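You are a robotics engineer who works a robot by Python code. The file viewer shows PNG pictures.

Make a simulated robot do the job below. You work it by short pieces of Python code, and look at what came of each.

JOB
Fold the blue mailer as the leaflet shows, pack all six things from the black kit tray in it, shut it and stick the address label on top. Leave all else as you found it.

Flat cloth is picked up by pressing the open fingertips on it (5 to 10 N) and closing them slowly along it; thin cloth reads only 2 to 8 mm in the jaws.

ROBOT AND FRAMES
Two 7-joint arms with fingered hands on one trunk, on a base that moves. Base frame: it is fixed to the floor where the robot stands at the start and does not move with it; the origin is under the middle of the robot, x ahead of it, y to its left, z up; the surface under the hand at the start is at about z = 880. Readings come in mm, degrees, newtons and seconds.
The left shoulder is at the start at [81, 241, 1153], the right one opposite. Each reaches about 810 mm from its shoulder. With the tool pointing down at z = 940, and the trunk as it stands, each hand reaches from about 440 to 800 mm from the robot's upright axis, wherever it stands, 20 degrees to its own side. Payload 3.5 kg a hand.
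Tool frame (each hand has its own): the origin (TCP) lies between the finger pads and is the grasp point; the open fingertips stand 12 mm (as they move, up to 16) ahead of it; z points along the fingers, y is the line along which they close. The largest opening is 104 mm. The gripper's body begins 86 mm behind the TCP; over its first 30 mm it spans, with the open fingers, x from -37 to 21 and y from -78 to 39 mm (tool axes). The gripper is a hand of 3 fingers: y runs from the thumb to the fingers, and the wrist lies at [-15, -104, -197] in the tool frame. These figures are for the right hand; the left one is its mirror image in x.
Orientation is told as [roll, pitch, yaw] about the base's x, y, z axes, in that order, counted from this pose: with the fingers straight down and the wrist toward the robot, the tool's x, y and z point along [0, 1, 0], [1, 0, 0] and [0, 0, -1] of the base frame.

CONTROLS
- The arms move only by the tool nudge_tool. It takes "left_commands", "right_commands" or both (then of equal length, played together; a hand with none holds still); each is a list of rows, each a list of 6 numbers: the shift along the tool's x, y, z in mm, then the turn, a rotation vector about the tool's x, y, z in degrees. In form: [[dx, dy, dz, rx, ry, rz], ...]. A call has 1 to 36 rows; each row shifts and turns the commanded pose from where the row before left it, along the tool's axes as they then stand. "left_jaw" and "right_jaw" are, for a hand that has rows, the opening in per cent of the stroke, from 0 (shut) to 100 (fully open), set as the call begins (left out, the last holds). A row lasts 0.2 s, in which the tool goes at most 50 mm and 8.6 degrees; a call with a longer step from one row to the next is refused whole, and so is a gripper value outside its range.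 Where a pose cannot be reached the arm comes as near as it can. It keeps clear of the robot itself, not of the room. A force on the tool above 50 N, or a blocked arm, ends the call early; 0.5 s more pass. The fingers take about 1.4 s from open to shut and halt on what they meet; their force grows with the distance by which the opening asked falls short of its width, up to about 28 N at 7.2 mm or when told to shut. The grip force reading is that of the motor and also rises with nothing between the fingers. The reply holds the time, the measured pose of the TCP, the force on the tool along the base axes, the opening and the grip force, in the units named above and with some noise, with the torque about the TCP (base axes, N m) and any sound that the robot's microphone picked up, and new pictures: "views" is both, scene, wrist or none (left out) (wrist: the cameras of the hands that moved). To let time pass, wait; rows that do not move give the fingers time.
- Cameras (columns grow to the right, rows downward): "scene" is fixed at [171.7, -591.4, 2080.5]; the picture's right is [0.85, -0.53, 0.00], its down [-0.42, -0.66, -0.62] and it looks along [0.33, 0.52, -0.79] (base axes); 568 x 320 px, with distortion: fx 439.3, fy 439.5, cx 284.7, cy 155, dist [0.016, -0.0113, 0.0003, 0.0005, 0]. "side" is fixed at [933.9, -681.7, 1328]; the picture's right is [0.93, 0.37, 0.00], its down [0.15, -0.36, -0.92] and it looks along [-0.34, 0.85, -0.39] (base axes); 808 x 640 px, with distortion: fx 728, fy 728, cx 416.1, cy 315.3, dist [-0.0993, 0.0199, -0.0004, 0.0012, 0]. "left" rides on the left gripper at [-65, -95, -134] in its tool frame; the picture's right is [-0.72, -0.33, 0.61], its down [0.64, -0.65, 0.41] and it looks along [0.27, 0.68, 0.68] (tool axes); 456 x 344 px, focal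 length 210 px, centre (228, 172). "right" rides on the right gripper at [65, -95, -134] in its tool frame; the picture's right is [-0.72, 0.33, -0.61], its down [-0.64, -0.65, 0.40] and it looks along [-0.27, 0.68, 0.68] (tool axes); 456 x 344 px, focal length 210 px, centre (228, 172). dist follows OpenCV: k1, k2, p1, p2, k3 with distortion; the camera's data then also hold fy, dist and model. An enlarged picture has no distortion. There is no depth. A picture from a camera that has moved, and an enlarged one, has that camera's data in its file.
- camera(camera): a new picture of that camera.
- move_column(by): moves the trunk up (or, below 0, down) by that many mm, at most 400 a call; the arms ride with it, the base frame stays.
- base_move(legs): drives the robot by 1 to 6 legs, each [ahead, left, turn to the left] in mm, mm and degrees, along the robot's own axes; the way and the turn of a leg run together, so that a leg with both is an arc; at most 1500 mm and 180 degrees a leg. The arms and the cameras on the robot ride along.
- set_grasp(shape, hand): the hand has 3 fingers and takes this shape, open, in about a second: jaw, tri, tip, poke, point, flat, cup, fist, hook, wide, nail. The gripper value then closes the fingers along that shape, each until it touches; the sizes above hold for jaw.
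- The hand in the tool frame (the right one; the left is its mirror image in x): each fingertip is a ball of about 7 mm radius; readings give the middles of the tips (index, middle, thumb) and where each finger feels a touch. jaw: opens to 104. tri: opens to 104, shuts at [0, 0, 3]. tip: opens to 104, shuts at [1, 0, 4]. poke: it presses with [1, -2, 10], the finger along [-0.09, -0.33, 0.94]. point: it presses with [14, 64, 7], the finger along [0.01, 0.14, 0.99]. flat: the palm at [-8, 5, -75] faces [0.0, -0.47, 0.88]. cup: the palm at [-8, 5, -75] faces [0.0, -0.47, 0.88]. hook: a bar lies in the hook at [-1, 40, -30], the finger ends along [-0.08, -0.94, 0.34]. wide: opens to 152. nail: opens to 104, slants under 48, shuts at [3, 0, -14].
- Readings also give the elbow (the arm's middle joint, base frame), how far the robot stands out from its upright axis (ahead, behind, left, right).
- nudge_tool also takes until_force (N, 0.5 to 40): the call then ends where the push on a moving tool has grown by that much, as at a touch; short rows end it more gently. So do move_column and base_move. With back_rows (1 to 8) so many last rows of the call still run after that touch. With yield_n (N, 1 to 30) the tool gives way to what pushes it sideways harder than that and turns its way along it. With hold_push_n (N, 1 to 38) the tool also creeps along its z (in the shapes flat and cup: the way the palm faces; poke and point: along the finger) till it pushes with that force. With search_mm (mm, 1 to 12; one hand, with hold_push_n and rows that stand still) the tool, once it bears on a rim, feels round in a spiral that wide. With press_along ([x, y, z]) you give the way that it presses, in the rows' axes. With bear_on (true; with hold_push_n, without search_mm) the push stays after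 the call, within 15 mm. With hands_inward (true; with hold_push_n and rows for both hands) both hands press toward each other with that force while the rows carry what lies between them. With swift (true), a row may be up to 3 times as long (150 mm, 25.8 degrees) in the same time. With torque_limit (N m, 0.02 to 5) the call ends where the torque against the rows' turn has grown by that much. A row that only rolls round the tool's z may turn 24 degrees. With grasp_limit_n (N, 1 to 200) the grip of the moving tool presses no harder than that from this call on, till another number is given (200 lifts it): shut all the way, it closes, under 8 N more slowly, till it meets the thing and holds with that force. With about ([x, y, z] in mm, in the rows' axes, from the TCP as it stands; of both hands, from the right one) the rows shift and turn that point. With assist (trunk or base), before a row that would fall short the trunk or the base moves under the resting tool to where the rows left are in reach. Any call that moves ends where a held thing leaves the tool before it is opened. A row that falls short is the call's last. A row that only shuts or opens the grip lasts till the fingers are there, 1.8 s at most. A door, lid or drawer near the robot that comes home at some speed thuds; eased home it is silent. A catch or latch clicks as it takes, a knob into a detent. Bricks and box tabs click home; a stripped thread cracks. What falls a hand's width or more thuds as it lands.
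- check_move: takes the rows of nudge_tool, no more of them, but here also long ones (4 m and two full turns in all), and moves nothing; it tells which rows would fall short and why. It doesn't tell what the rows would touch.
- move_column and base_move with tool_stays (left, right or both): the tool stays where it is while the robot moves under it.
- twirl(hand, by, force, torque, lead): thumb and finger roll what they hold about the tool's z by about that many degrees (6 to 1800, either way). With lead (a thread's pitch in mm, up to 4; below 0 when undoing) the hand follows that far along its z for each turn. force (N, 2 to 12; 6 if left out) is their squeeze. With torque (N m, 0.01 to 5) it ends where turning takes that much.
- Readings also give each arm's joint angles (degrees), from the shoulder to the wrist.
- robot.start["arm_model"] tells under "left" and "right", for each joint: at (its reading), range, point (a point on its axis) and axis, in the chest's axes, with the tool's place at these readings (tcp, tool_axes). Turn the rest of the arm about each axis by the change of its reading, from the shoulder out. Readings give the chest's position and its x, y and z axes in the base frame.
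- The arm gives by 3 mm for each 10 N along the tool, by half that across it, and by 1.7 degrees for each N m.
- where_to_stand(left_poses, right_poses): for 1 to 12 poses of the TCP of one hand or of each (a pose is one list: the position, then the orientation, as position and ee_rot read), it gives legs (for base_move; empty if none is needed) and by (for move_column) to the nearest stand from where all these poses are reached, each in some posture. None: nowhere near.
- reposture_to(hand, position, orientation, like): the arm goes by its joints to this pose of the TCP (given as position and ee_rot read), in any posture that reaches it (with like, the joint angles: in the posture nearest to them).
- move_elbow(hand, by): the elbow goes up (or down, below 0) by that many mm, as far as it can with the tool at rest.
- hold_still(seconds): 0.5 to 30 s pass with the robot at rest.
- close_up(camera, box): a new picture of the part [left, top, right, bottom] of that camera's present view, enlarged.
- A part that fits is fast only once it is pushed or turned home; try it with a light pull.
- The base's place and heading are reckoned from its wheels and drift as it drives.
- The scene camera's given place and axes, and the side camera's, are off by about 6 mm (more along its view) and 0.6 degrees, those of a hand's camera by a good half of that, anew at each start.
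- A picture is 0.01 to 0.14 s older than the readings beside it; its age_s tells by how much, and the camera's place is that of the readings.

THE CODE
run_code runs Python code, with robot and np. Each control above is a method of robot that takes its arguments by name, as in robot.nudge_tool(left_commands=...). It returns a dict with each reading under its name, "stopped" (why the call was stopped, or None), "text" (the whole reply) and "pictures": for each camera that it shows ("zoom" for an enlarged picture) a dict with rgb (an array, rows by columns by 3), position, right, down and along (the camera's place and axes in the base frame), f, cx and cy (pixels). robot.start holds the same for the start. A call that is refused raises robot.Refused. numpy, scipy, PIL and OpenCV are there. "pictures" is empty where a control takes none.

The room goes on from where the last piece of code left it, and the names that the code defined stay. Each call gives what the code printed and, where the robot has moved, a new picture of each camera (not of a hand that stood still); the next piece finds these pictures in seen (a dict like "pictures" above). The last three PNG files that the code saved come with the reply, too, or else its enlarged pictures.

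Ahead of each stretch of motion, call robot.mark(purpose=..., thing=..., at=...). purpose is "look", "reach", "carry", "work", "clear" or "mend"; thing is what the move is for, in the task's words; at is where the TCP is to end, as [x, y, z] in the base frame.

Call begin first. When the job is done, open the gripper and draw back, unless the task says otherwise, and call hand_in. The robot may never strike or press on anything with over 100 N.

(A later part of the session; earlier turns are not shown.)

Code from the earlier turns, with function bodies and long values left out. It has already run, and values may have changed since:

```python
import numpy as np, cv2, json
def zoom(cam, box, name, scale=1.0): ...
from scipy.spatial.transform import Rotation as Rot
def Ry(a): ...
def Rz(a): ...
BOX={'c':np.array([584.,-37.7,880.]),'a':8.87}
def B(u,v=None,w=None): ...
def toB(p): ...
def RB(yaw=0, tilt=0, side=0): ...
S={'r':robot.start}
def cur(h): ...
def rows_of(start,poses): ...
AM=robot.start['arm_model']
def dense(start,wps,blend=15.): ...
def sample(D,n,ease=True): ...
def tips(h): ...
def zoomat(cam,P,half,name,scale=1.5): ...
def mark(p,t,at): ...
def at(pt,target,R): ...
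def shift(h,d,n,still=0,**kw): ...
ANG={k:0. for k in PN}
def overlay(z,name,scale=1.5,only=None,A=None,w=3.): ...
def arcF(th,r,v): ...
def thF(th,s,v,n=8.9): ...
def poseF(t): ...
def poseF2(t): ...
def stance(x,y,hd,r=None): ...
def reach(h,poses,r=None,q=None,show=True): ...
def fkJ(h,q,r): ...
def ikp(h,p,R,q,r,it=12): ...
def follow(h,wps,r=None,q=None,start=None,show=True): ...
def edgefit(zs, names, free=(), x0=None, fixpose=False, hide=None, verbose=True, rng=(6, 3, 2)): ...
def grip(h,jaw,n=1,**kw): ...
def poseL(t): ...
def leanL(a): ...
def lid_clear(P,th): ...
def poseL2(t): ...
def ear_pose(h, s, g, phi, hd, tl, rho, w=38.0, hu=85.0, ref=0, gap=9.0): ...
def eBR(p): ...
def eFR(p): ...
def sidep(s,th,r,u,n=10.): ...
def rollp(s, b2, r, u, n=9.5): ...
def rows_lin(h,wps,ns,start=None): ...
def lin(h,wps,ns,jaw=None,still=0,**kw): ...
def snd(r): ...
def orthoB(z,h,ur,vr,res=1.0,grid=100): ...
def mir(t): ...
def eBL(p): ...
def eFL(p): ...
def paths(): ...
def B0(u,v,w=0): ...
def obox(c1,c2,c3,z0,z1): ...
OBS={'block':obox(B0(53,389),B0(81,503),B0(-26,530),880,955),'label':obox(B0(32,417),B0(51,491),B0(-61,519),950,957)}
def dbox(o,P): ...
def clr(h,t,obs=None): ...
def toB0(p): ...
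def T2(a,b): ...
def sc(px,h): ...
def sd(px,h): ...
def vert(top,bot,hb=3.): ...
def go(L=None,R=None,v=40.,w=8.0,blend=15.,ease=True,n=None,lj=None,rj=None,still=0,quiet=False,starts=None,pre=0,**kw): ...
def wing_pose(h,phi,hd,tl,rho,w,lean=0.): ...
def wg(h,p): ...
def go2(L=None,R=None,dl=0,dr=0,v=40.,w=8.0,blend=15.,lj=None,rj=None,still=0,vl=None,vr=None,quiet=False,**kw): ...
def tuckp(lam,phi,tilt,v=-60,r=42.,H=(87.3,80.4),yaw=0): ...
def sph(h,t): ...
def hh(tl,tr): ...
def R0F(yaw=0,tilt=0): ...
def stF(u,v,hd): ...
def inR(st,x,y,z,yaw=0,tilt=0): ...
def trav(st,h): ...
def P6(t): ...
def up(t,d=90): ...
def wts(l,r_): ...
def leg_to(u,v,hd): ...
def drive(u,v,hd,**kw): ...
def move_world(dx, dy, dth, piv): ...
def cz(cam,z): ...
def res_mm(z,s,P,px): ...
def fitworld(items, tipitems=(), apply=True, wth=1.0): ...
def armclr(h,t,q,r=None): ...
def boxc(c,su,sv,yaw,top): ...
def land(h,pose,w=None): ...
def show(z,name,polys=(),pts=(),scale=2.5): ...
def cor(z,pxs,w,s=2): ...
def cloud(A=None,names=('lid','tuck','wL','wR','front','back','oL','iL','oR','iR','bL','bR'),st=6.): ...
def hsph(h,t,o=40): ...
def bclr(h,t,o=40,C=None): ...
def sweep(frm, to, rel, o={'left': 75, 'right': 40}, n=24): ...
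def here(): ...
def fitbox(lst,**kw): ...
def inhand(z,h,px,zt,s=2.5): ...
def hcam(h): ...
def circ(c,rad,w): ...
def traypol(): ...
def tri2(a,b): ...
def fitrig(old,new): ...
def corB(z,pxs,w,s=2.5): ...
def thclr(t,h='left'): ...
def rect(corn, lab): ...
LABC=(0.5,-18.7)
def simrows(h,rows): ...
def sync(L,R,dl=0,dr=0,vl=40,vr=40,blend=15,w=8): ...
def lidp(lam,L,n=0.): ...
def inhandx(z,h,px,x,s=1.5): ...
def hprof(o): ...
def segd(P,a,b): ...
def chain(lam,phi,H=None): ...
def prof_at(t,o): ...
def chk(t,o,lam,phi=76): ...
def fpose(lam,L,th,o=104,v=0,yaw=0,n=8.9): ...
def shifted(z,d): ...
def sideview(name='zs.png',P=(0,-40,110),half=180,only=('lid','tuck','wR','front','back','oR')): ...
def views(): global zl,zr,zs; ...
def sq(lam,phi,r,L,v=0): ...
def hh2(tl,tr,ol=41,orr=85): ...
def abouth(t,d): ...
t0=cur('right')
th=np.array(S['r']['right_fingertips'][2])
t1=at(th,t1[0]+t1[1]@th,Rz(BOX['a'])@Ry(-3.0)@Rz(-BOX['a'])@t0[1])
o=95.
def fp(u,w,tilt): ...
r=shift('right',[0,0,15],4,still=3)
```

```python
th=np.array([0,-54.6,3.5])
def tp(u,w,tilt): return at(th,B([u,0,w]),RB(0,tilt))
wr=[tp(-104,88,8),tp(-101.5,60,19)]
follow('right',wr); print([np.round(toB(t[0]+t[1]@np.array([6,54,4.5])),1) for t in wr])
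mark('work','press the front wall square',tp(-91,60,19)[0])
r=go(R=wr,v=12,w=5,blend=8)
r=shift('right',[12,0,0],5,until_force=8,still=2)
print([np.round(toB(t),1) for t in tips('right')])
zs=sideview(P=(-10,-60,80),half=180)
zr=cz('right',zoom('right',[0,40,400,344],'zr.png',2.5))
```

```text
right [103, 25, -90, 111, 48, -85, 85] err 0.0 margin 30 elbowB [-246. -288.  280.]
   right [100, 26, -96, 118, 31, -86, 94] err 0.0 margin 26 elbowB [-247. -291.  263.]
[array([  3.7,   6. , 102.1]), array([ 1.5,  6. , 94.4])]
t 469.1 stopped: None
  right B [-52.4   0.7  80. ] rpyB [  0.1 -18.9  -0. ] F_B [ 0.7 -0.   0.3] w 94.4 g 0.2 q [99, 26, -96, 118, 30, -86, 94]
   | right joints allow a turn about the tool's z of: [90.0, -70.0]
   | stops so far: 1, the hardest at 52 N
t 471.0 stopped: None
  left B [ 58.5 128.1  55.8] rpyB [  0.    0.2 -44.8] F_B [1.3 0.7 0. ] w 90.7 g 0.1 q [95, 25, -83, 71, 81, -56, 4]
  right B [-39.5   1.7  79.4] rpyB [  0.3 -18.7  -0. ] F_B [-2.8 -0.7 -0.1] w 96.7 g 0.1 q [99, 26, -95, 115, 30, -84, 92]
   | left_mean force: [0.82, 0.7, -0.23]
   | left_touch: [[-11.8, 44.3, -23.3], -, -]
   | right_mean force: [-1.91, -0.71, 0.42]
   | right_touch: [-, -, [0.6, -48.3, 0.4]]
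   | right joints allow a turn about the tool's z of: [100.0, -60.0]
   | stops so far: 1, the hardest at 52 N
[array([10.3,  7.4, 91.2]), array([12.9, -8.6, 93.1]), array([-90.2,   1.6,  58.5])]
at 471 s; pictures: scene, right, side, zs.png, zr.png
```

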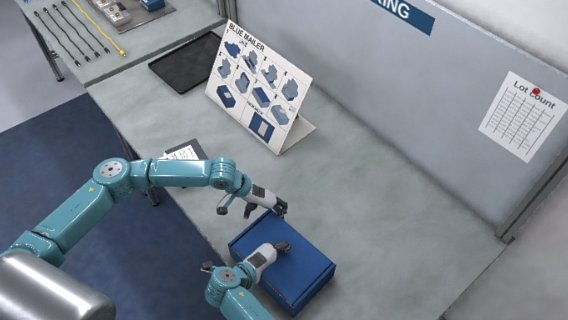

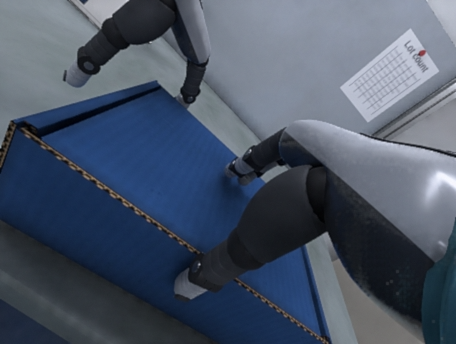

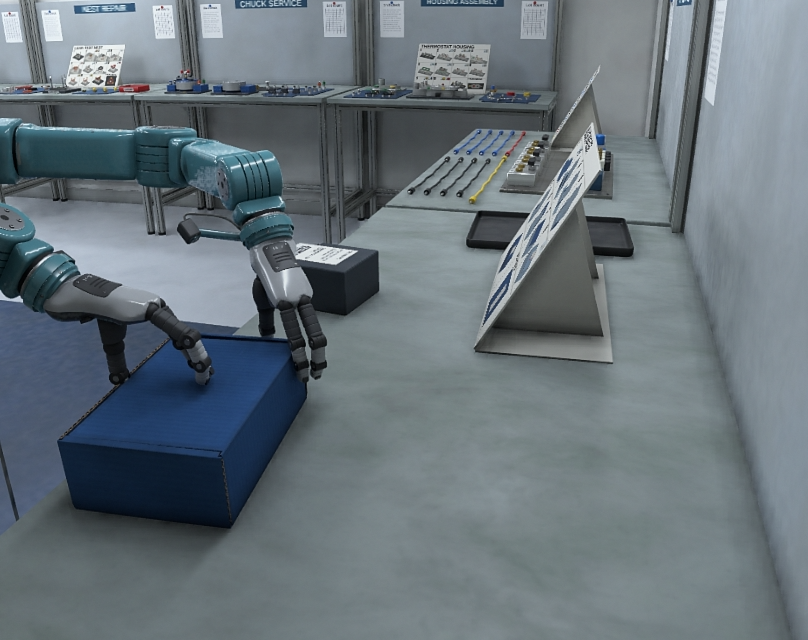

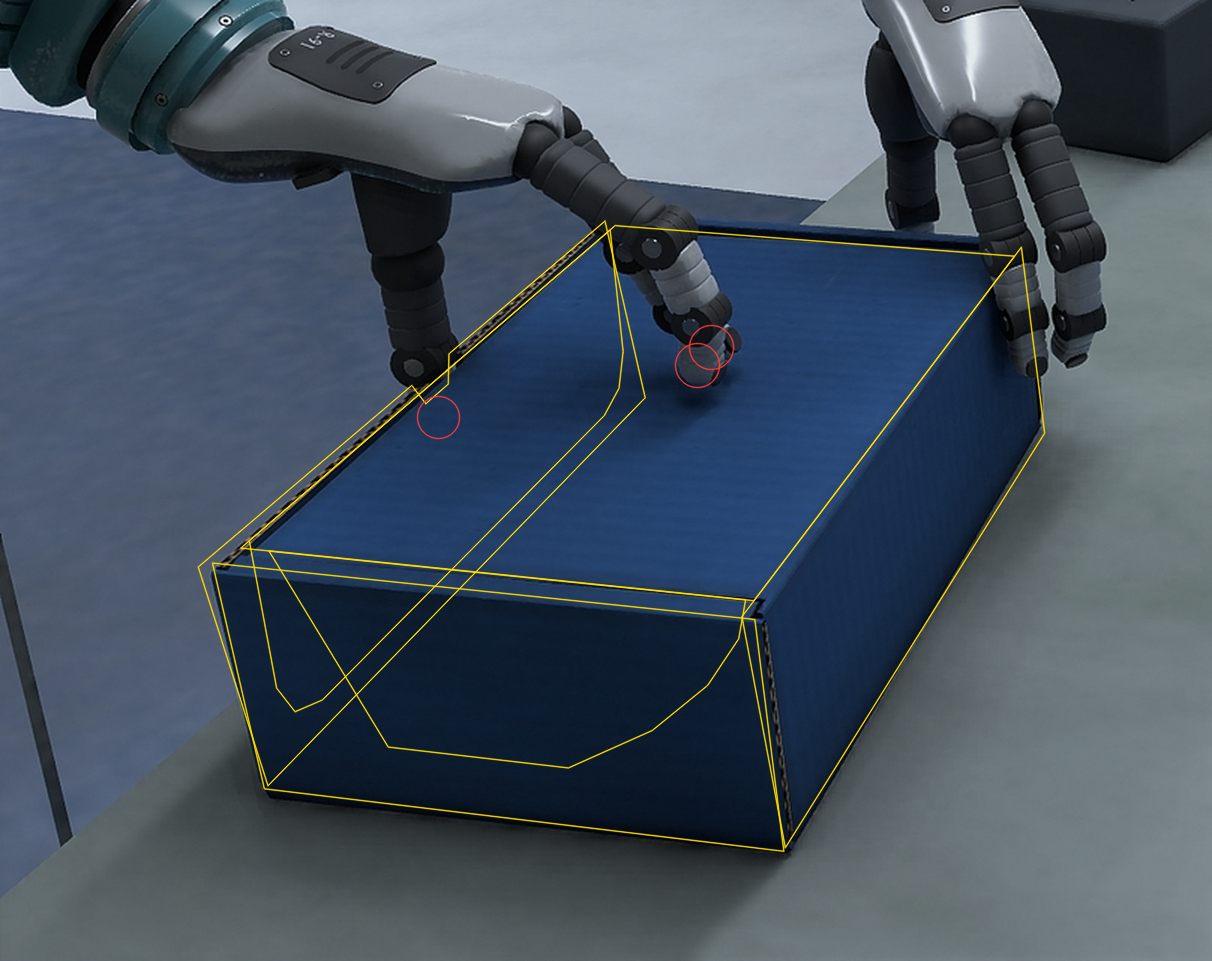

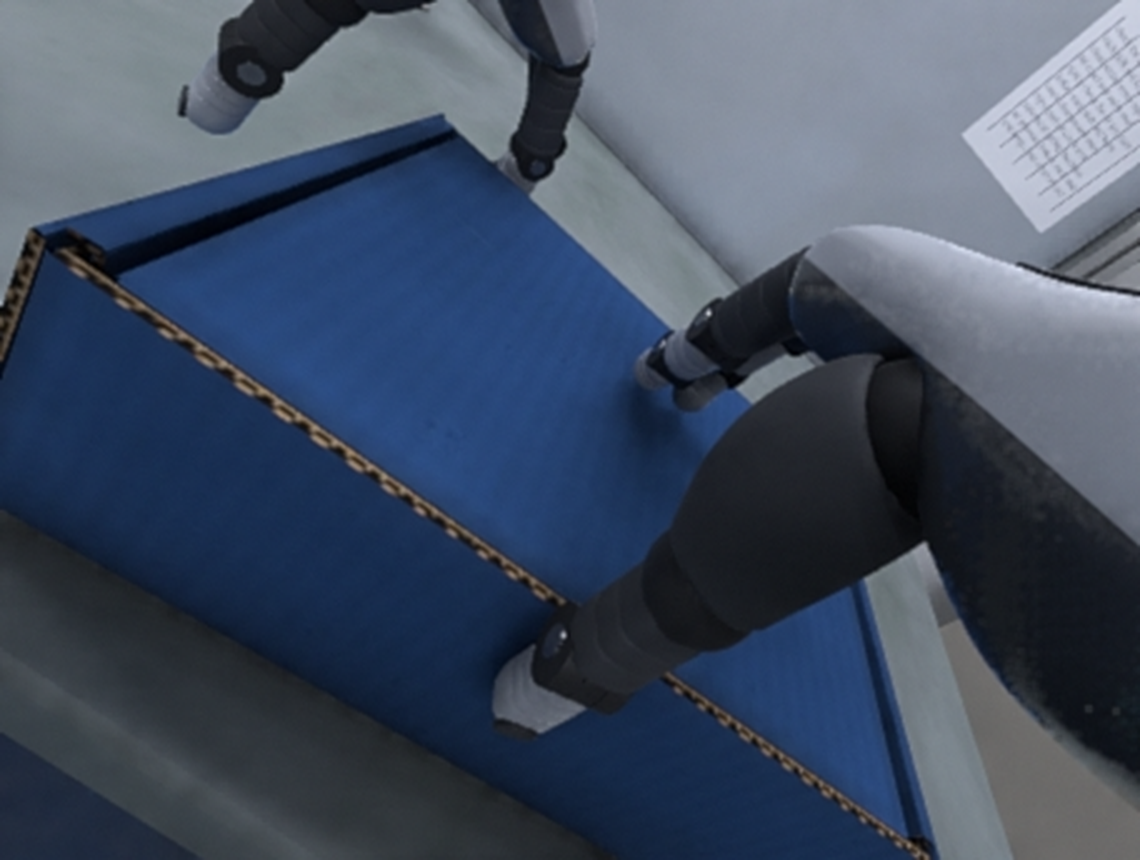

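```python
LC=B0(-14,468,74)
zls=zoomat('side',LC,70,'lab_side.png',1.5)
zlc=zoomat('scene',LC,50,'lab_scene.png',2.0)
print(toB0(zls['position']),toB0(zlc['position']))
```

```text
[ 333.9 -630.4  447.4] [-389.1 -377.6 1199.2]
at 471 s; pictures: lab_side.png, lab_scene.png
```

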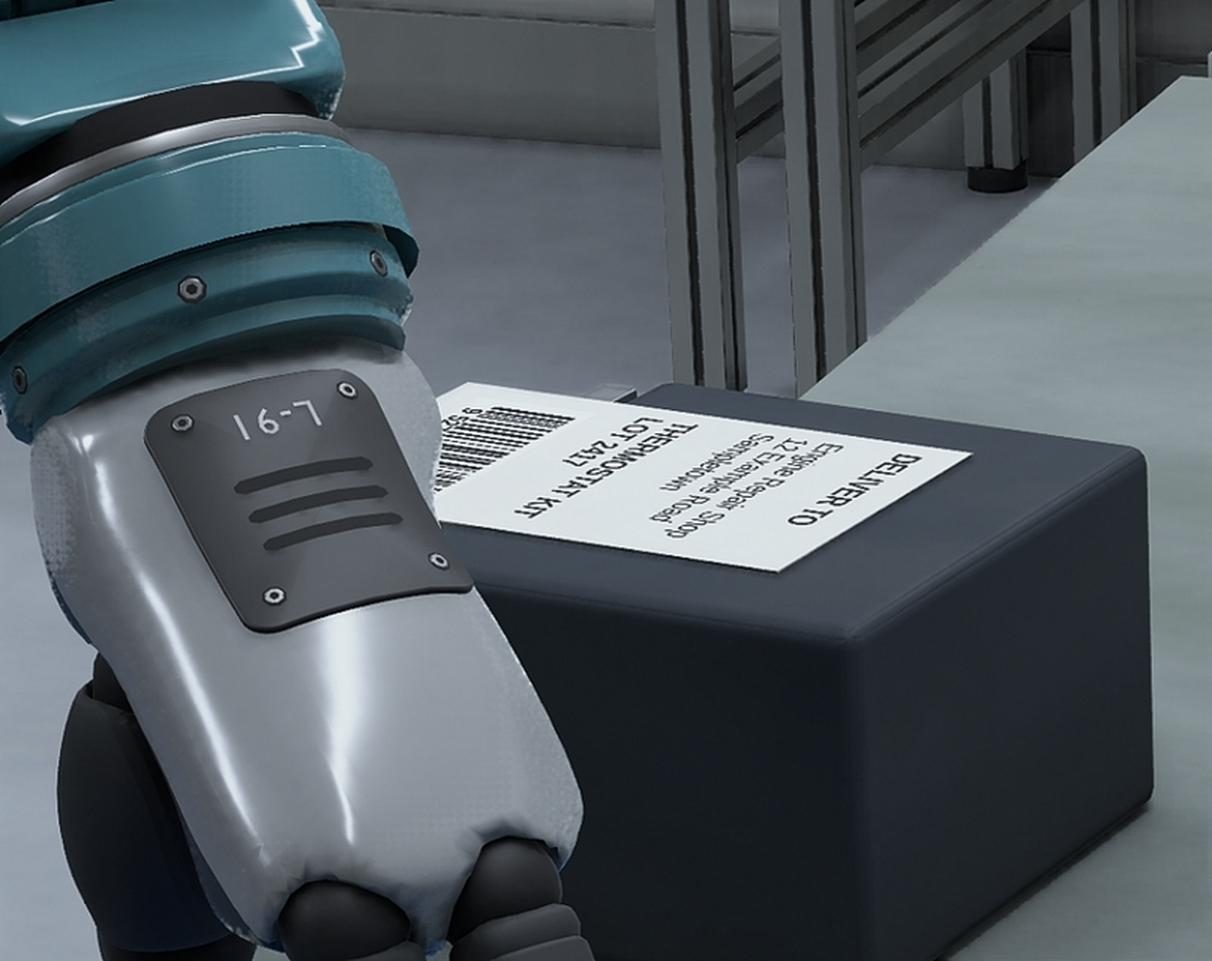

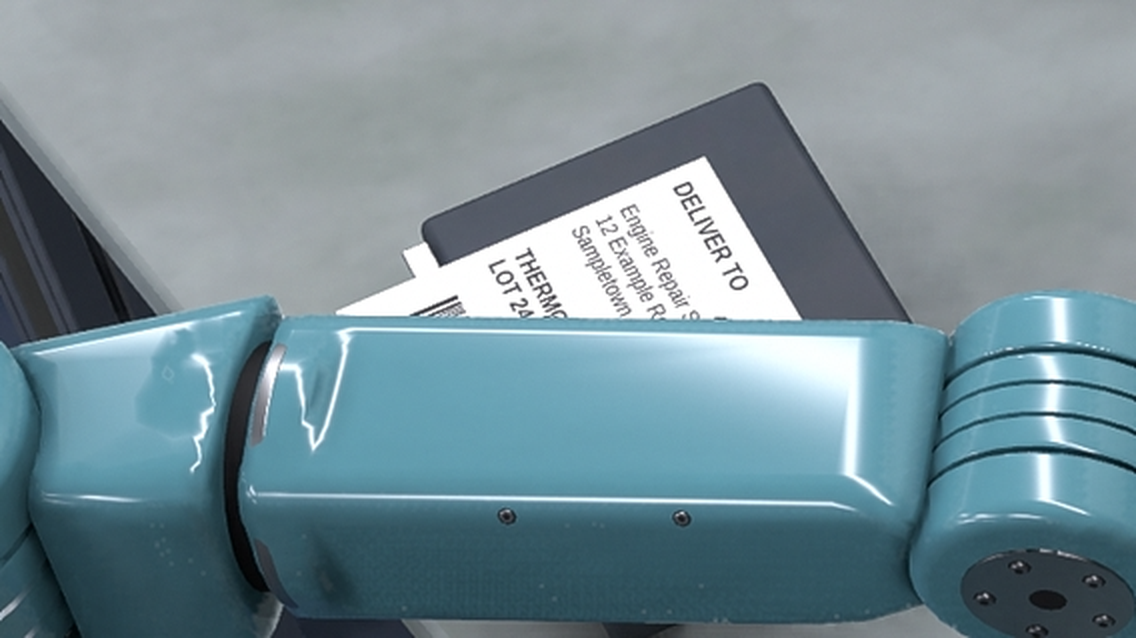

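```python
print(here(), toB0(BOX['c']), S['r']['chest position'], S['r']['chest axes'], S['r']['trunk travel left (down, up)'])
```

```text
[-608.2   79.7   -3. ] [-13.8   1.   -0. ] [-103.4, -186.8, 1151.5] [[0.9799, 0.0949, -0.1757], [-0.0964, 0.9953, 0.0], [0.1749, 0.0169, 0.9844]] [-245.0, 509.0]
at 471 s; pictures: none, as the robot has not moved
```

```python
def trace(h,wps,r,q,start,n=None):
    rg=np.array(AM[h]['range']); a=start; out=[]
    for t in wps:
        D=dense(a,[t],0); ang=np.degrees(np.linalg.norm(Rot.from_matrix(a[1].T@t[1]).as_rotvec())); n_=int(max(np.linalg.norm(t[0]-a[0])/30,ang/7))+1
        em=0;mm=999
        for p,R in sample(D,n_,False):
            q,e,pts=ikp(h,p,R,q,r); em=max(em,e); mm=min(mm,np.minimum(q-rg[:,0],rg[:,1]-q).min())
        a=t; out.append((np.round(q).astype(int).tolist(),round(em),round(mm),np.round(toB0(pts[3])).astype(int).tolist()))
    return out
def lowered(r,dz):
    r=dict(r); r['chest position']=(np.array(r['chest position'])+[0,0,dz]).tolist(); return r
GL=B0(-60,479,76); LY=-14
def labposes(th=88,dy=0,flip=False,beta=20):
    R=R0F(LY,th)
    Rl=R0F(LY,90)                       # label frame
    R=Rz(dy)@R
    if flip: R=R@Rz(180)
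    g=(GL,R); pre=(GL-R[:,2]*45,R); lift=(GL-Rl[:,2]*25+[0,0,50],R)
    Rq=RB(0,90-beta)@Rl.T@R
    q=(B([LABC[0]+58-106*np.cos(np.radians(beta)),LABC[1],82+106*np.sin(np.radians(beta))]),Rq)
    return pre,g,lift,up(q,30),q
q0=np.array(S['r']['left_joint angles'])
for st_,dz in[(None,0),(None,-150),((-660,150,0),0),((-660,150,0),-150),((-700,200,0),0),((-700,200,0),-150),((-650,200,10),-150)]:
    r_=lowered(S['r'] if st_ is None else stF(*st_),dz)
    s0=inR(r_,500,200,1030+dz*0.5,0,0); q,_,_=ikp('left',*s0,np.array([110,45,-88,120,66,-85,80.]),r_,40)
    for dy in(0,20):
        print(st_,dz,dy)
        for o in trace('left',labposes(dy=dy),r_,q,s0): print('    ',o)
```

```text
None 0 0
     ([67, 80, -114, 96, -95, -92, 171], 0, 0, [-438, 605, 215])
     ([69, 74, -113, 90, -92, -88, 172], 0, 0, [-410, 594, 203])
     ([74, 85, -112, 102, -95, -82, 170], 0, 1, [-453, 612, 235])
     ([62, 0, -82, 99, -53, -91, 77], 0, 9, [-275, 276, 86])
     ([59, 0, -83, 96, -56, -90, 81], 0, 23, [-287, 278, 71])
None 0 20
     ([57, 76, -104, 109, -82, -98, 143], 26, 0, [-429, 599, 195])
     ([59, 72, -101, 101, -79, -93, 146], 0, 20, [-410, 589, 185])
     ([61, 82, -99, 113, -79, -89, 143], 0, 24, [-444, 608, 219])
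     ([53, -15, -72, 81, -71, -95, 65], 0, 8, [-320, 199, 67])
     ([52, -15, -74, 77, -71, -95, 70], 0, 8, [-325, 202, 60])
None -150 0
     ([112, 104, -128, 118, -99, -57, 172], 5, 0, [-544, 617, 89])
     ([106, 94, -123, 112, -92, -61, 170], 0, 1, [-490, 619, 103])
     ([109, 103, -116, 119, -93, -49, 171], 0, 1, [-537, 618, 99])
     ([82, -3, -74, 106, -33, -99, 66], 0, 1, [-228, 259, 34])
     ([76, -2, -74, 106, -39, -97, 66], 0, 17, [-239, 261, 3])
None -150 20
     ([87, 96, -110, 131, -73, -76, 135], 58, 0, [-503, 620, 109])
     ([88, 89, -108, 123, -69, -74, 136], 0, 17, [-467, 616, 103])
     ([92, 98, -103, 131, -65, -66, 133], 0, 13, [-512, 620, 113])
     ([73, -18, -66, 88, -56, -101, 49], 0, 0, [-268, 182, 3])
     ([70, -17, -69, 88, -57, -102, 52], 0, 5, [-272, 189, -13])
(-660, 150, 0) 0 0
     ([58, 67, -94, 95, -95, -78, 162], 0, 4, [-472, 658, 169])
     ([62, 60, -95, 87, -93, -76, 164], 0, 8, [-442, 640, 159])
     ([65, 70, -94, 100, -91, -72, 160], 0, 11, [-471, 665, 191])
     ([70, -17, -84, 67, -47, -82, 90], 0, 6, [-335, 273, 131])
     ([69, -18, -88, 63, -47, -83, 95], 0, 5, [-340, 270, 125])
(-660, 150, 0) 0 20
     ([60, 60, -99, 104, -78, -91, 133], 0, 2, [-445, 639, 153])
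     ([62, 56, -96, 94, -76, -86, 137], 0, 26, [-426, 624, 147])
     ([65, 64, -95, 108, -74, -84, 132], 0, 30, [-451, 651, 175])
     ([75, -23, -90, 43, -40, -95, 87], 118, 0, [-337, 246, 155])
     ([71, -23, -90, 39, -44, -93, 90], 130, 0, [-347, 246, 137])
(-660, 150, 0) -150 0
     ([78, 83, -94, 117, -83, -61, 155], 0, 3, [-515, 687, 90])
     ([78, 75, -91, 109, -82, -58, 155], 0, 17, [-477, 675, 77])
     ([81, 82, -87, 117, -77, -53, 152], 0, 19, [-509, 686, 96])
     ([94, -17, -82, 75, -23, -89, 82], 0, 6, [-299, 276, 92])
     ([92, -16, -86, 75, -24, -90, 86], 0, 7, [-299, 278, 82])
(-660, 150, 0) -150 20
     ([81, 73, -99, 126, -63, -80, 121], 3, 0, [-471, 672, 77])
     ([82, 68, -97, 116, -62, -76, 124], 0, 23, [-446, 661, 72])
     ([87, 75, -94, 125, -56, -72, 119], 0, 19, [-475, 675, 91])
     ([101, -23, -90, 52, -15, -100, 80], 98, 0, [-312, 246, 122])
     ([95, -23, -90, 52, -21, -100, 81], 99, 0, [-313, 246, 97])
(-700, 200, 0) 0 0
     ([57, 58, -88, 91, -94, -73, 157], 0, 7, [-482, 682, 143])
     ([61, 51, -89, 81, -93, -70, 160], 0, 12, [-452, 658, 135])
     ([63, 60, -87, 96, -89, -67, 154], 0, 15, [-477, 689, 163])
     ([78, -23, -90, 39, -39, -74, 102], 108, 0, [-372, 296, 166])
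     ([74, -23, -90, 35, -44, -72, 106], 123, 0, [-380, 296, 149])
(-700, 200, 0) 0 20
     ([64, 50, -99, 98, -74, -90, 129], 0, 6, [-446, 654, 136])
     ([65, 45, -96, 87, -73, -85, 134], 0, 28, [-428, 636, 133])
     ([68, 54, -95, 102, -71, -83, 127], 0, 31, [-447, 667, 158])
     ([79, -23, -91, 30, -35, -96, 86], 293, 0, [-371, 296, 169])
     ([74, -23, -90, 30, -39, -89, 92], 278, 0, [-379, 296, 152])
(-700, 200, 0) -150 0
     ([70, 71, -82, 113, -78, -57, 145], 0, 6, [-507, 718, 60])
     ([71, 63, -80, 103, -79, -54, 147], 0, 25, [-474, 698, 45])
     ([74, 70, -77, 113, -71, -50, 141], 0, 28, [-497, 715, 68])
     ([101, -23, -90, 48, -14, -77, 93], 78, 0, [-352, 296, 124])
     ([96, -23, -90, 48, -19, -77, 94], 79, 0, [-353, 296, 101])
(-700, 200, 0) -150 20
     ([83, 61, -98, 120, -59, -82, 115], 0, 4, [-454, 691, 64])
     ([84, 56, -97, 109, -58, -77, 120], 0, 30, [-434, 676, 62])
     ([88, 62, -94, 119, -52, -75, 114], 0, 25, [-455, 695, 83])
     ([101, -23, -90, 39, -15, -94, 82], 257, 0, [-352, 296, 124])
     ([96, -23, -90, 39, -19, -93, 83], 257, 0, [-353, 296, 101])
(-650, 200, 10) -150 0
     ([66, 61, -76, 115, -80, -51, 141], 0, 6, [-511, 724, 28])
     ([67, 53, -74, 106, -81, -48, 142], 0, 30, [-477, 704, 15])
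     ([71, 59, -72, 115, -71, -45, 135], 0, 29, [-495, 721, 38])
     ([102, -23, -90, 56, -13, -83, 92], 182, 0, [-324, 355, 126])
     ([95, -23, -90, 56, -20, -82, 92], 181, 0, [-325, 355, 94])
(-650, 200, 10) -150 20
     ([84, 51, -99, 121, -60, -82, 112], 0, 3, [-447, 699, 53])
     ([84, 46, -98, 111, -59, -77, 117], 0, 28, [-428, 685, 52])
     ([89, 52, -95, 120, -53, -76, 111], 0, 24, [-447, 703, 74])
     ([102, -23, -85, 52, -18, -103, 79], 336, 0, [-326, 355, 153])
     ([97, -23, -87, 52, -18, -103, 81], 334, 0, [-324, 355, 123])
at 471 s; pictures: none, as the robot has not moved
```

```python
def benchclr(h,t,o=30):
    P,rr=hsph(h,t,o); Q_=toB0(P); ue=np.interp(Q_[:,1],[0,900],[-126,-55]); du=np.maximum(ue-Q_[:,0],0); dw=np.maximum(Q_[:,2],0); return int((np.hypot(du,dw)-rr).min())
mid=(B0(-115,320,160),R0F(-8,30))
for th,dy in[(88,8),(80,8),(80,12),(72,8),(80,4),(88,12)]:
    ps=labposes(th,dy); print(th,dy,[benchclr('left',t) for t in ps])
    for o in trace('left',[(B([68,134,130]),RB(-45)),mid]+list(ps),S['r'],q0,cur('left')): print('    ',o)
```

```text
88 8 [49, 33, 88, 111, 87]
     ([101, 23, -80, 66, 87, -63, 0], 0, 46, [-221, 394, 279])
     ([93, 83, -79, 144, 30, -64, 75], 29, 0, [-432, 609, 265])
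     ([60, 80, -108, 102, -90, -93, 160], 41, 0, [-439, 605, 209])
     ([62, 74, -105, 95, -87, -88, 161], 0, 11, [-416, 594, 195])
     ([65, 85, -103, 107, -88, -84, 159], 0, 12, [-454, 612, 230])
     ([56, -6, -76, 93, -61, -92, 70], 0, 16, [-298, 244, 67])
     ([53, -6, -77, 89, -64, -90, 74], 0, 17, [-310, 246, 55])
80 8 [56, 39, 92, 119, 89]
     ([101, 23, -80, 66, 87, -63, 0], 0, 46, [-221, 394, 279])
     ([93, 83, -79, 144, 30, -64, 75], 29, 0, [-432, 609, 265])
     ([66, 86, -111, 110, -88, -82, 158], 39, 0, [-462, 614, 233])
     ([67, 80, -107, 102, -85, -78, 159], 0, 13, [-433, 605, 216])
     ([70, 90, -105, 113, -85, -73, 158], 0, 14, [-476, 617, 248])
     ([57, -8, -73, 95, -53, -94, 65], 0, 10, [-296, 236, 73])
     ([54, -7, -74, 93, -56, -92, 69], 0, 16, [-307, 240, 60])
80 12 [56, 39, 92, 119, 89]
     ([101, 23, -80, 66, 87, -63, 0], 0, 46, [-221, 394, 279])
     ([93, 83, -79, 144, 30, -64, 75], 29, 0, [-432, 609, 265])
     ([64, 85, -108, 112, -84, -84, 152], 41, 0, [-459, 612, 229])
     ([65, 79, -105, 105, -81, -80, 154], 0, 18, [-432, 604, 213])
     ([67, 89, -103, 116, -81, -75, 152], 0, 20, [-473, 616, 245])
     ([55, -11, -71, 91, -58, -95, 63], 0, 10, [-306, 219, 69])
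     ([52, -10, -72, 89, -60, -93, 67], 0, 12, [-315, 224, 58])
72 8 [62, 44, 95, 121, 91]
     ([101, 23, -80, 66, 87, -63, 0], 0, 46, [-221, 394, 279])
     ([93, 83, -79, 144, 30, -64, 75], 29, 0, [-432, 609, 265])
     ([74, 93, -113, 116, -84, -69, 156], 36, 0, [-489, 618, 252])
     ([73, 85, -110, 108, -81, -68, 157], 0, 15, [-452, 612, 234])
     ([77, 95, -107, 119, -81, -61, 155], 0, 16, [-499, 619, 260])
     ([58, -10, -69, 96, -46, -97, 61], 0, 5, [-294, 226, 80])
     ([55, -9, -70, 94, -49, -95, 64], 0, 14, [-305, 231, 66])
80 4 [56, 39, 92, 119, 89]
     ([101, 23, -80, 66, 87, -63, 0], 0, 46, [-221, 394, 279])
     ([93, 83, -79, 144, 30, -64, 75], 29, 0, [-432, 609, 265])
     ([70, 87, -114, 107, -91, -80, 164], 37, 0, [-464, 614, 236])
     ([70, 80, -110, 100, -88, -77, 165], 0, 7, [-433, 605, 220])
     ([73, 91, -108, 111, -90, -71, 164], 0, 8, [-478, 617, 249])
     ([60, -4, -76, 99, -48, -94, 69], 0, 10, [-282, 254, 82])
     ([57, -4, -77, 96, -51, -92, 72], 0, 19, [-294, 257, 67])
88 12 [49, 33, 88, 106, 83]
     ([101, 23, -80, 66, 87, -63, 0], 0, 46, [-221, 394, 279])
     ([93, 83, -79, 144, 30, -64, 75], 29, 0, [-432, 609, 265])
     ([58, 79, -106, 104, -87, -94, 154], 43, 0, [-438, 603, 205])
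     ([60, 74, -102, 97, -85, -89, 156], 0, 16, [-416, 594, 192])
     ([62, 84, -100, 109, -85, -85, 154], 0, 17, [-452, 611, 227])
     ([54, -9, -74, 89, -65, -92, 67], 0, 14, [-308, 228, 63])
     ([52, -9, -75, 86, -67, -91, 72], 0, 14, [-318, 231, 53])
at 471 s; pictures: none, as the robot has not moved
```

```python
ps=labposes(86,10)
for m1,m2 in[((B0(20,230,190),R0F(-22,42)),(B0(-70,390,150),R0F(-6,78))),((B0(30,220,180),R0F(-25,50)),(B0(-85,400,135),R0F(-6,84))),((B0(20,240,170),R0F(-20,45)),(B0(-95,430,125),R0F(-4,84)))]:
    wl=[(B([68,134,125]),RB(-45)),m1,m2,ps[0]]
    for o in trace('left',wl+[ps[1]],S['r'],q0,cur('left')): print('    ',o)
    Sx=sample(dense(cur('left'),wl,30),30,False)
    def blk(t,o=30):
        P,rr=hsph('left',t,o); return int(min((dbox(ob,P)-rr).min() for ob in OBS.values()))
    ANG.update(front=88.5); CL,CLab=cloud()
    print([blk(t) for t in Sx]); print([benchclr('left',t) for t in Sx]); print([bclr('left',t,90)[0] for t in Sx[:12]])
```

```text
([101, 24, -80, 66, 86, -63, 0], 0, 47, [-221, 395, 277])
     ([84, 59, -70, 119, 21, -44, 65], 0, 25, [-325, 551, 227])
     ([31, 82, -57, 127, -74, -65, 133], 0, 13, [-457, 609, 210])
     ([21, 80, -63, 105, -93, -84, 156], 0, 16, [-470, 608, 195])
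     ([27, 74, -61, 98, -93, -76, 158], 0, 14, [-453, 597, 170])
[217, 226, 229, 226, 222, 217, 211, 207, 202, 198, 194, 190, 185, 180, 173, 162, 150, 136, 122, 109, 95, 82, 69, 56, 43, 34, 16, 5, 14, 27]
[66, 86, 103, 114, 121, 126, 130, 134, 139, 143, 147, 152, 156, 159, 160, 158, 154, 149, 145, 140, 135, 130, 123, 115, 106, 95, 83, 71, 61, 51]
[6, 14, 28, 41, 50, 57, 66, 75, 85, 96, 104, 110]
     ([101, 24, -80, 66, 86, -63, 0], 0, 47, [-221, 395, 277])
     ([69, 56, -60, 117, 7, -35, 68], 0, 27, [-331, 544, 184])
     ([-8, 64, -13, 122, -95, -53, 139], 0, 17, [-515, 585, 126])
     ([-10, 72, -24, 105, -101, -72, 158], 0, 14, [-508, 601, 162])
     ([6, 68, -33, 98, -101, -67, 159], 0, 13, [-482, 589, 139])
[218, 226, 229, 227, 223, 218, 213, 209, 204, 197, 189, 181, 174, 168, 161, 154, 146, 134, 123, 114, 99, 84, 69, 56, 43, 35, 19, 8, 15, 27]
[66, 87, 103, 113, 119, 122, 125, 128, 131, 134, 137, 140, 143, 146, 148, 148, 146, 142, 137, 132, 126, 120, 112, 105, 98, 91, 81, 70, 60, 51]
[6, 14, 29, 41, 50, 56, 63, 70, 78, 85, 89, 94]
     ([101, 24, -80, 66, 86, -63, 0], 0, 47, [-221, 395, 277])
     ([76, 60, -68, 120, 10, -43, 71], 0, 24, [-336, 555, 207])
     ([21, 82, -56, 120, -86, -76, 143], 0, 15, [-468, 610, 207])
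     ([17, 80, -59, 105, -93, -83, 156], 0, 16, [-472, 608, 193])
     ([24, 74, -58, 98, -94, -75, 158], 0, 14, [-456, 597, 167])
[217, 225, 228, 226, 221, 215, 209, 203, 197, 192, 187, 182, 177, 171, 165, 157, 147, 133, 118, 103, 88, 73, 59, 46, 37, 32, 17, 11, 17, 27]
[65, 85, 101, 111, 117, 120, 122, 124, 127, 129, 131, 134, 136, 138, 140, 140, 138, 134, 130, 125, 120, 115, 109, 104, 97, 91, 83, 73, 62, 51]
[6, 13, 26, 38, 46, 51, 57, 64, 73, 82, 92, 102]
at 471 s; pictures: none, as the robot has not moved
```

```python
m1=(B0(15,240,175),R0F(-20,45)); m2=(B0(-112,415,125),R0F(-4,84))
ps=labposes(86,10); pre=(GL-ps[1][1][:,2]*52,ps[1][1])
wl=[(B([66,132,66]),RB(-45)),(B([66,138,130]),RB(-45)),m1,m2,pre]
Sx=sample(dense(cur('left'),wl,25),30,False); print([blk(t) for t in Sx]); print([bclr('left',t,90)[0] for t in Sx[:12]])
rows=rows_of(cur('left'),wl+[ps[1],ps[2],(B0(-90,230,170),R0F(4,78)),ps[3],ps[4]])
c=robot.check_move(left_commands=rows); print(c['text'])
waitR=(B([-55,-195,185]),RB(8))
wr=[tp(-103,64,19),tp(-104,130,10),waitR]
follow('right',wr); print(hh2(ps[4],waitR,0,60),hh2(ps[3],waitR,0,60))
```

```text
[215, 224, 227, 225, 221, 215, 209, 204, 198, 193, 188, 183, 179, 174, 169, 161, 150, 137, 123, 108, 94, 80, 66, 56, 50, 42, 30, 23, 26, 33]
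[8, 14, 28, 41, 49, 54, 61, 68, 77, 86, 96, 105]
left hand would fall short: row 9 (row 9: the arm would meet the other arm; short by 35.0 mm and 2.0 degrees; another posture of the arm reaches the last pose; with assist the robot looks for a place from which the rows are in reach)
left fingertips at the last pose, as now bent (base frame): [[424.0, -206.0, 1044.0], [418.0, -190.0, 1044.0], [379.0, -208.0, 948.0]]
Traceback (most recent call last):
  File "code222", line 9, in <module>
    wr=[tp(-103,64,19),tp(-104,130,10),waitR]
        ~~^^^^^^^^^^^^
  File "code216", line 3, in tp
    def tp(u,w,tilt): return at(th,B([u,0,w]),RB(0,tilt))
                             ~~^^^^^^^^^^^^^^^^^^^^^^^^^^
  File "code11", line 2, in at
    def at(pt,target,R): return (np.array(target)-R@np.array(pt,float),R)
                                                  ~^~~~~~~~~~~~~~~~~~~
ValueError: matmul: Input operand 1 does not have enough dimensions (has 0, gufunc core with signature (n?,k),(k,m?)->(n?,m?) requires 1)
at 471 s; pictures: scene, side
```

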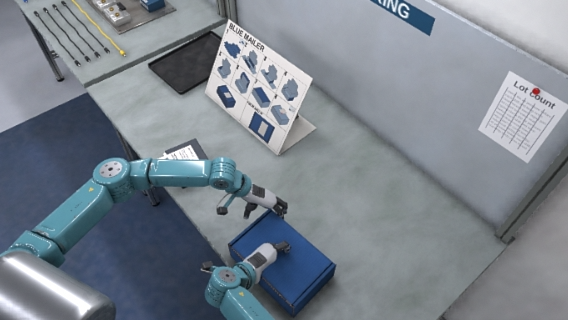

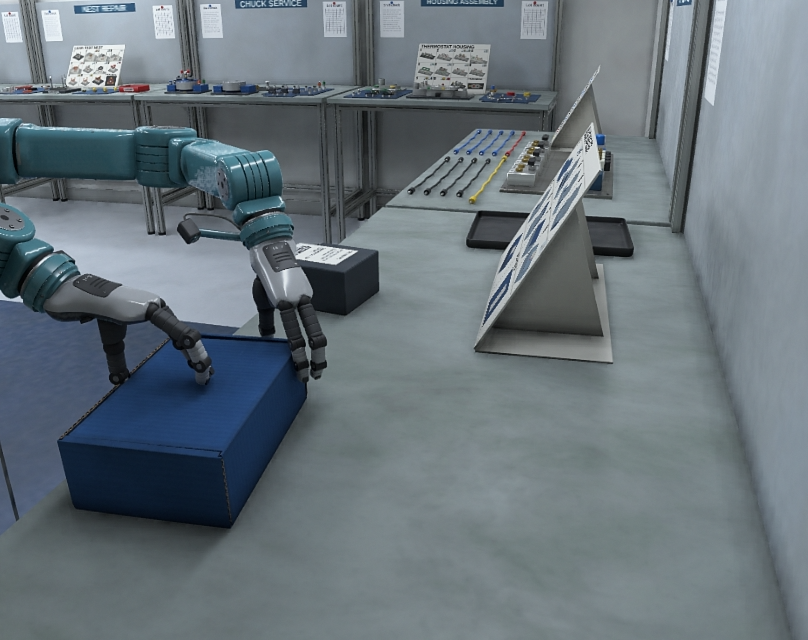

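```python
THB=np.array([0,-54.6,3.5])
def tp(u,w,tilt): return at(THB,B([u,0,w]),RB(0,tilt))
wr=[tp(-103,64,19),tp(-104,135,10),waitR]
follow('right',wr); print(hh2(ps[4],waitR,0,60),hh2(ps[3],waitR,0,60))
rr=rows_of(cur('right'),wr); rr+=[[0.]*6]*(len(rows)-len(rr))
c=robot.check_move(left_commands=rows,right_commands=rr); print(c['text'])
Sx=sample(dense(cur('right'),wr,14),20,False); print([bclr('right',t,95)[0] for t in Sx])
```

```text
right [100, 27, -96, 118, 31, -86, 93] err 0.0 margin 26 elbowB [-250. -292.  263.]
   right [108, 26, -88, 111, 52, -86, 84] err 0.0 margin 28 elbowB [-251. -287.  309.]
   right [111, 56, -82, 107, 77, -76, 42] err 0.0 margin 30 elbowB [-351. -412.  308.]
134 122
every row is in reach
left fingertips at the last pose, as now bent (base frame): [[424.0, -206.0, 1044.0], [418.0, -190.0, 1044.0], [379.0, -208.0, 948.0]]
right fingertips at the last pose, as now bent (base frame): [[456.0, -362.0, 1061.0], [463.0, -377.0, 1062.0], [356.0, -397.0, 1063.0]]
[5, 12, 18, 29, 40, 49, 55, 58, 61, 64, 68, 71, 74, 76, 79, 83, 87, 92, 98, 106]
at 471 s; pictures: scene, side
```

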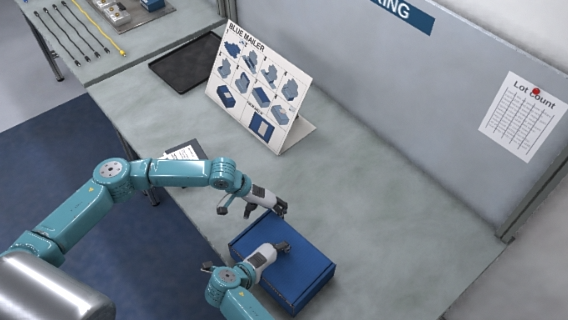

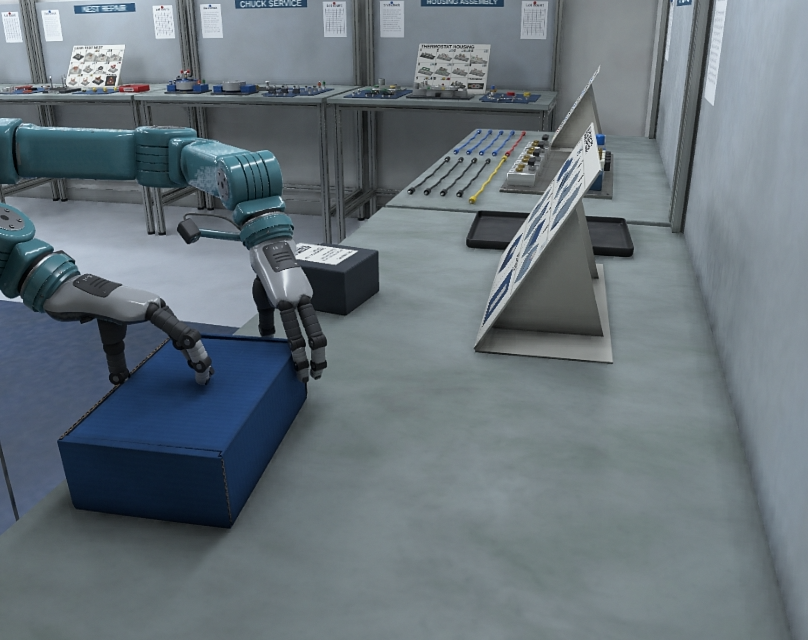

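```python
mark('clear','shut mailer',m1[0])
r=go2(L=wl[:3],R=wr,dl=1,vl=26,vr=30,blend=10)
zls=zoomat('side',LC,70,'lab_side.png',1.5)
zlc=zoomat('scene',LC,50,'lab_scene.png',2.0)
zr=hcam('right'); overlay(zr,'zr.png',2.5,only=['lid','front','oL','oR','bL','bR'],w=1.5)
```

```text
t 475.0 stopped: None
  left B [ 25.4 239.4 174.8] rpyB [ -0.1 -45.3 -19.4] F_B [-0.6  0.5 -1.2] w 90.7 g 0.0 q [74, 60, -65, 122, 10, -44, 70]
  right B [ -57.6 -195.9  185.8] rpyB [-0.3 -0.5  8. ] F_B [-0.1  0.2  0.5] w 96.4 g 0.0 q [110, 56, -80, 108, 76, -77, 42]
   | left joints allow a turn about the tool's z of: [40.0, -120.0]
   | right joints allow a turn about the tool's z of: [150.0, -120.0]
   | stops so far: 1, the hardest at 52 N
at 475 s; pictures: scene, right, left, side, lab_side.png, lab_scene.png, zr.png
```

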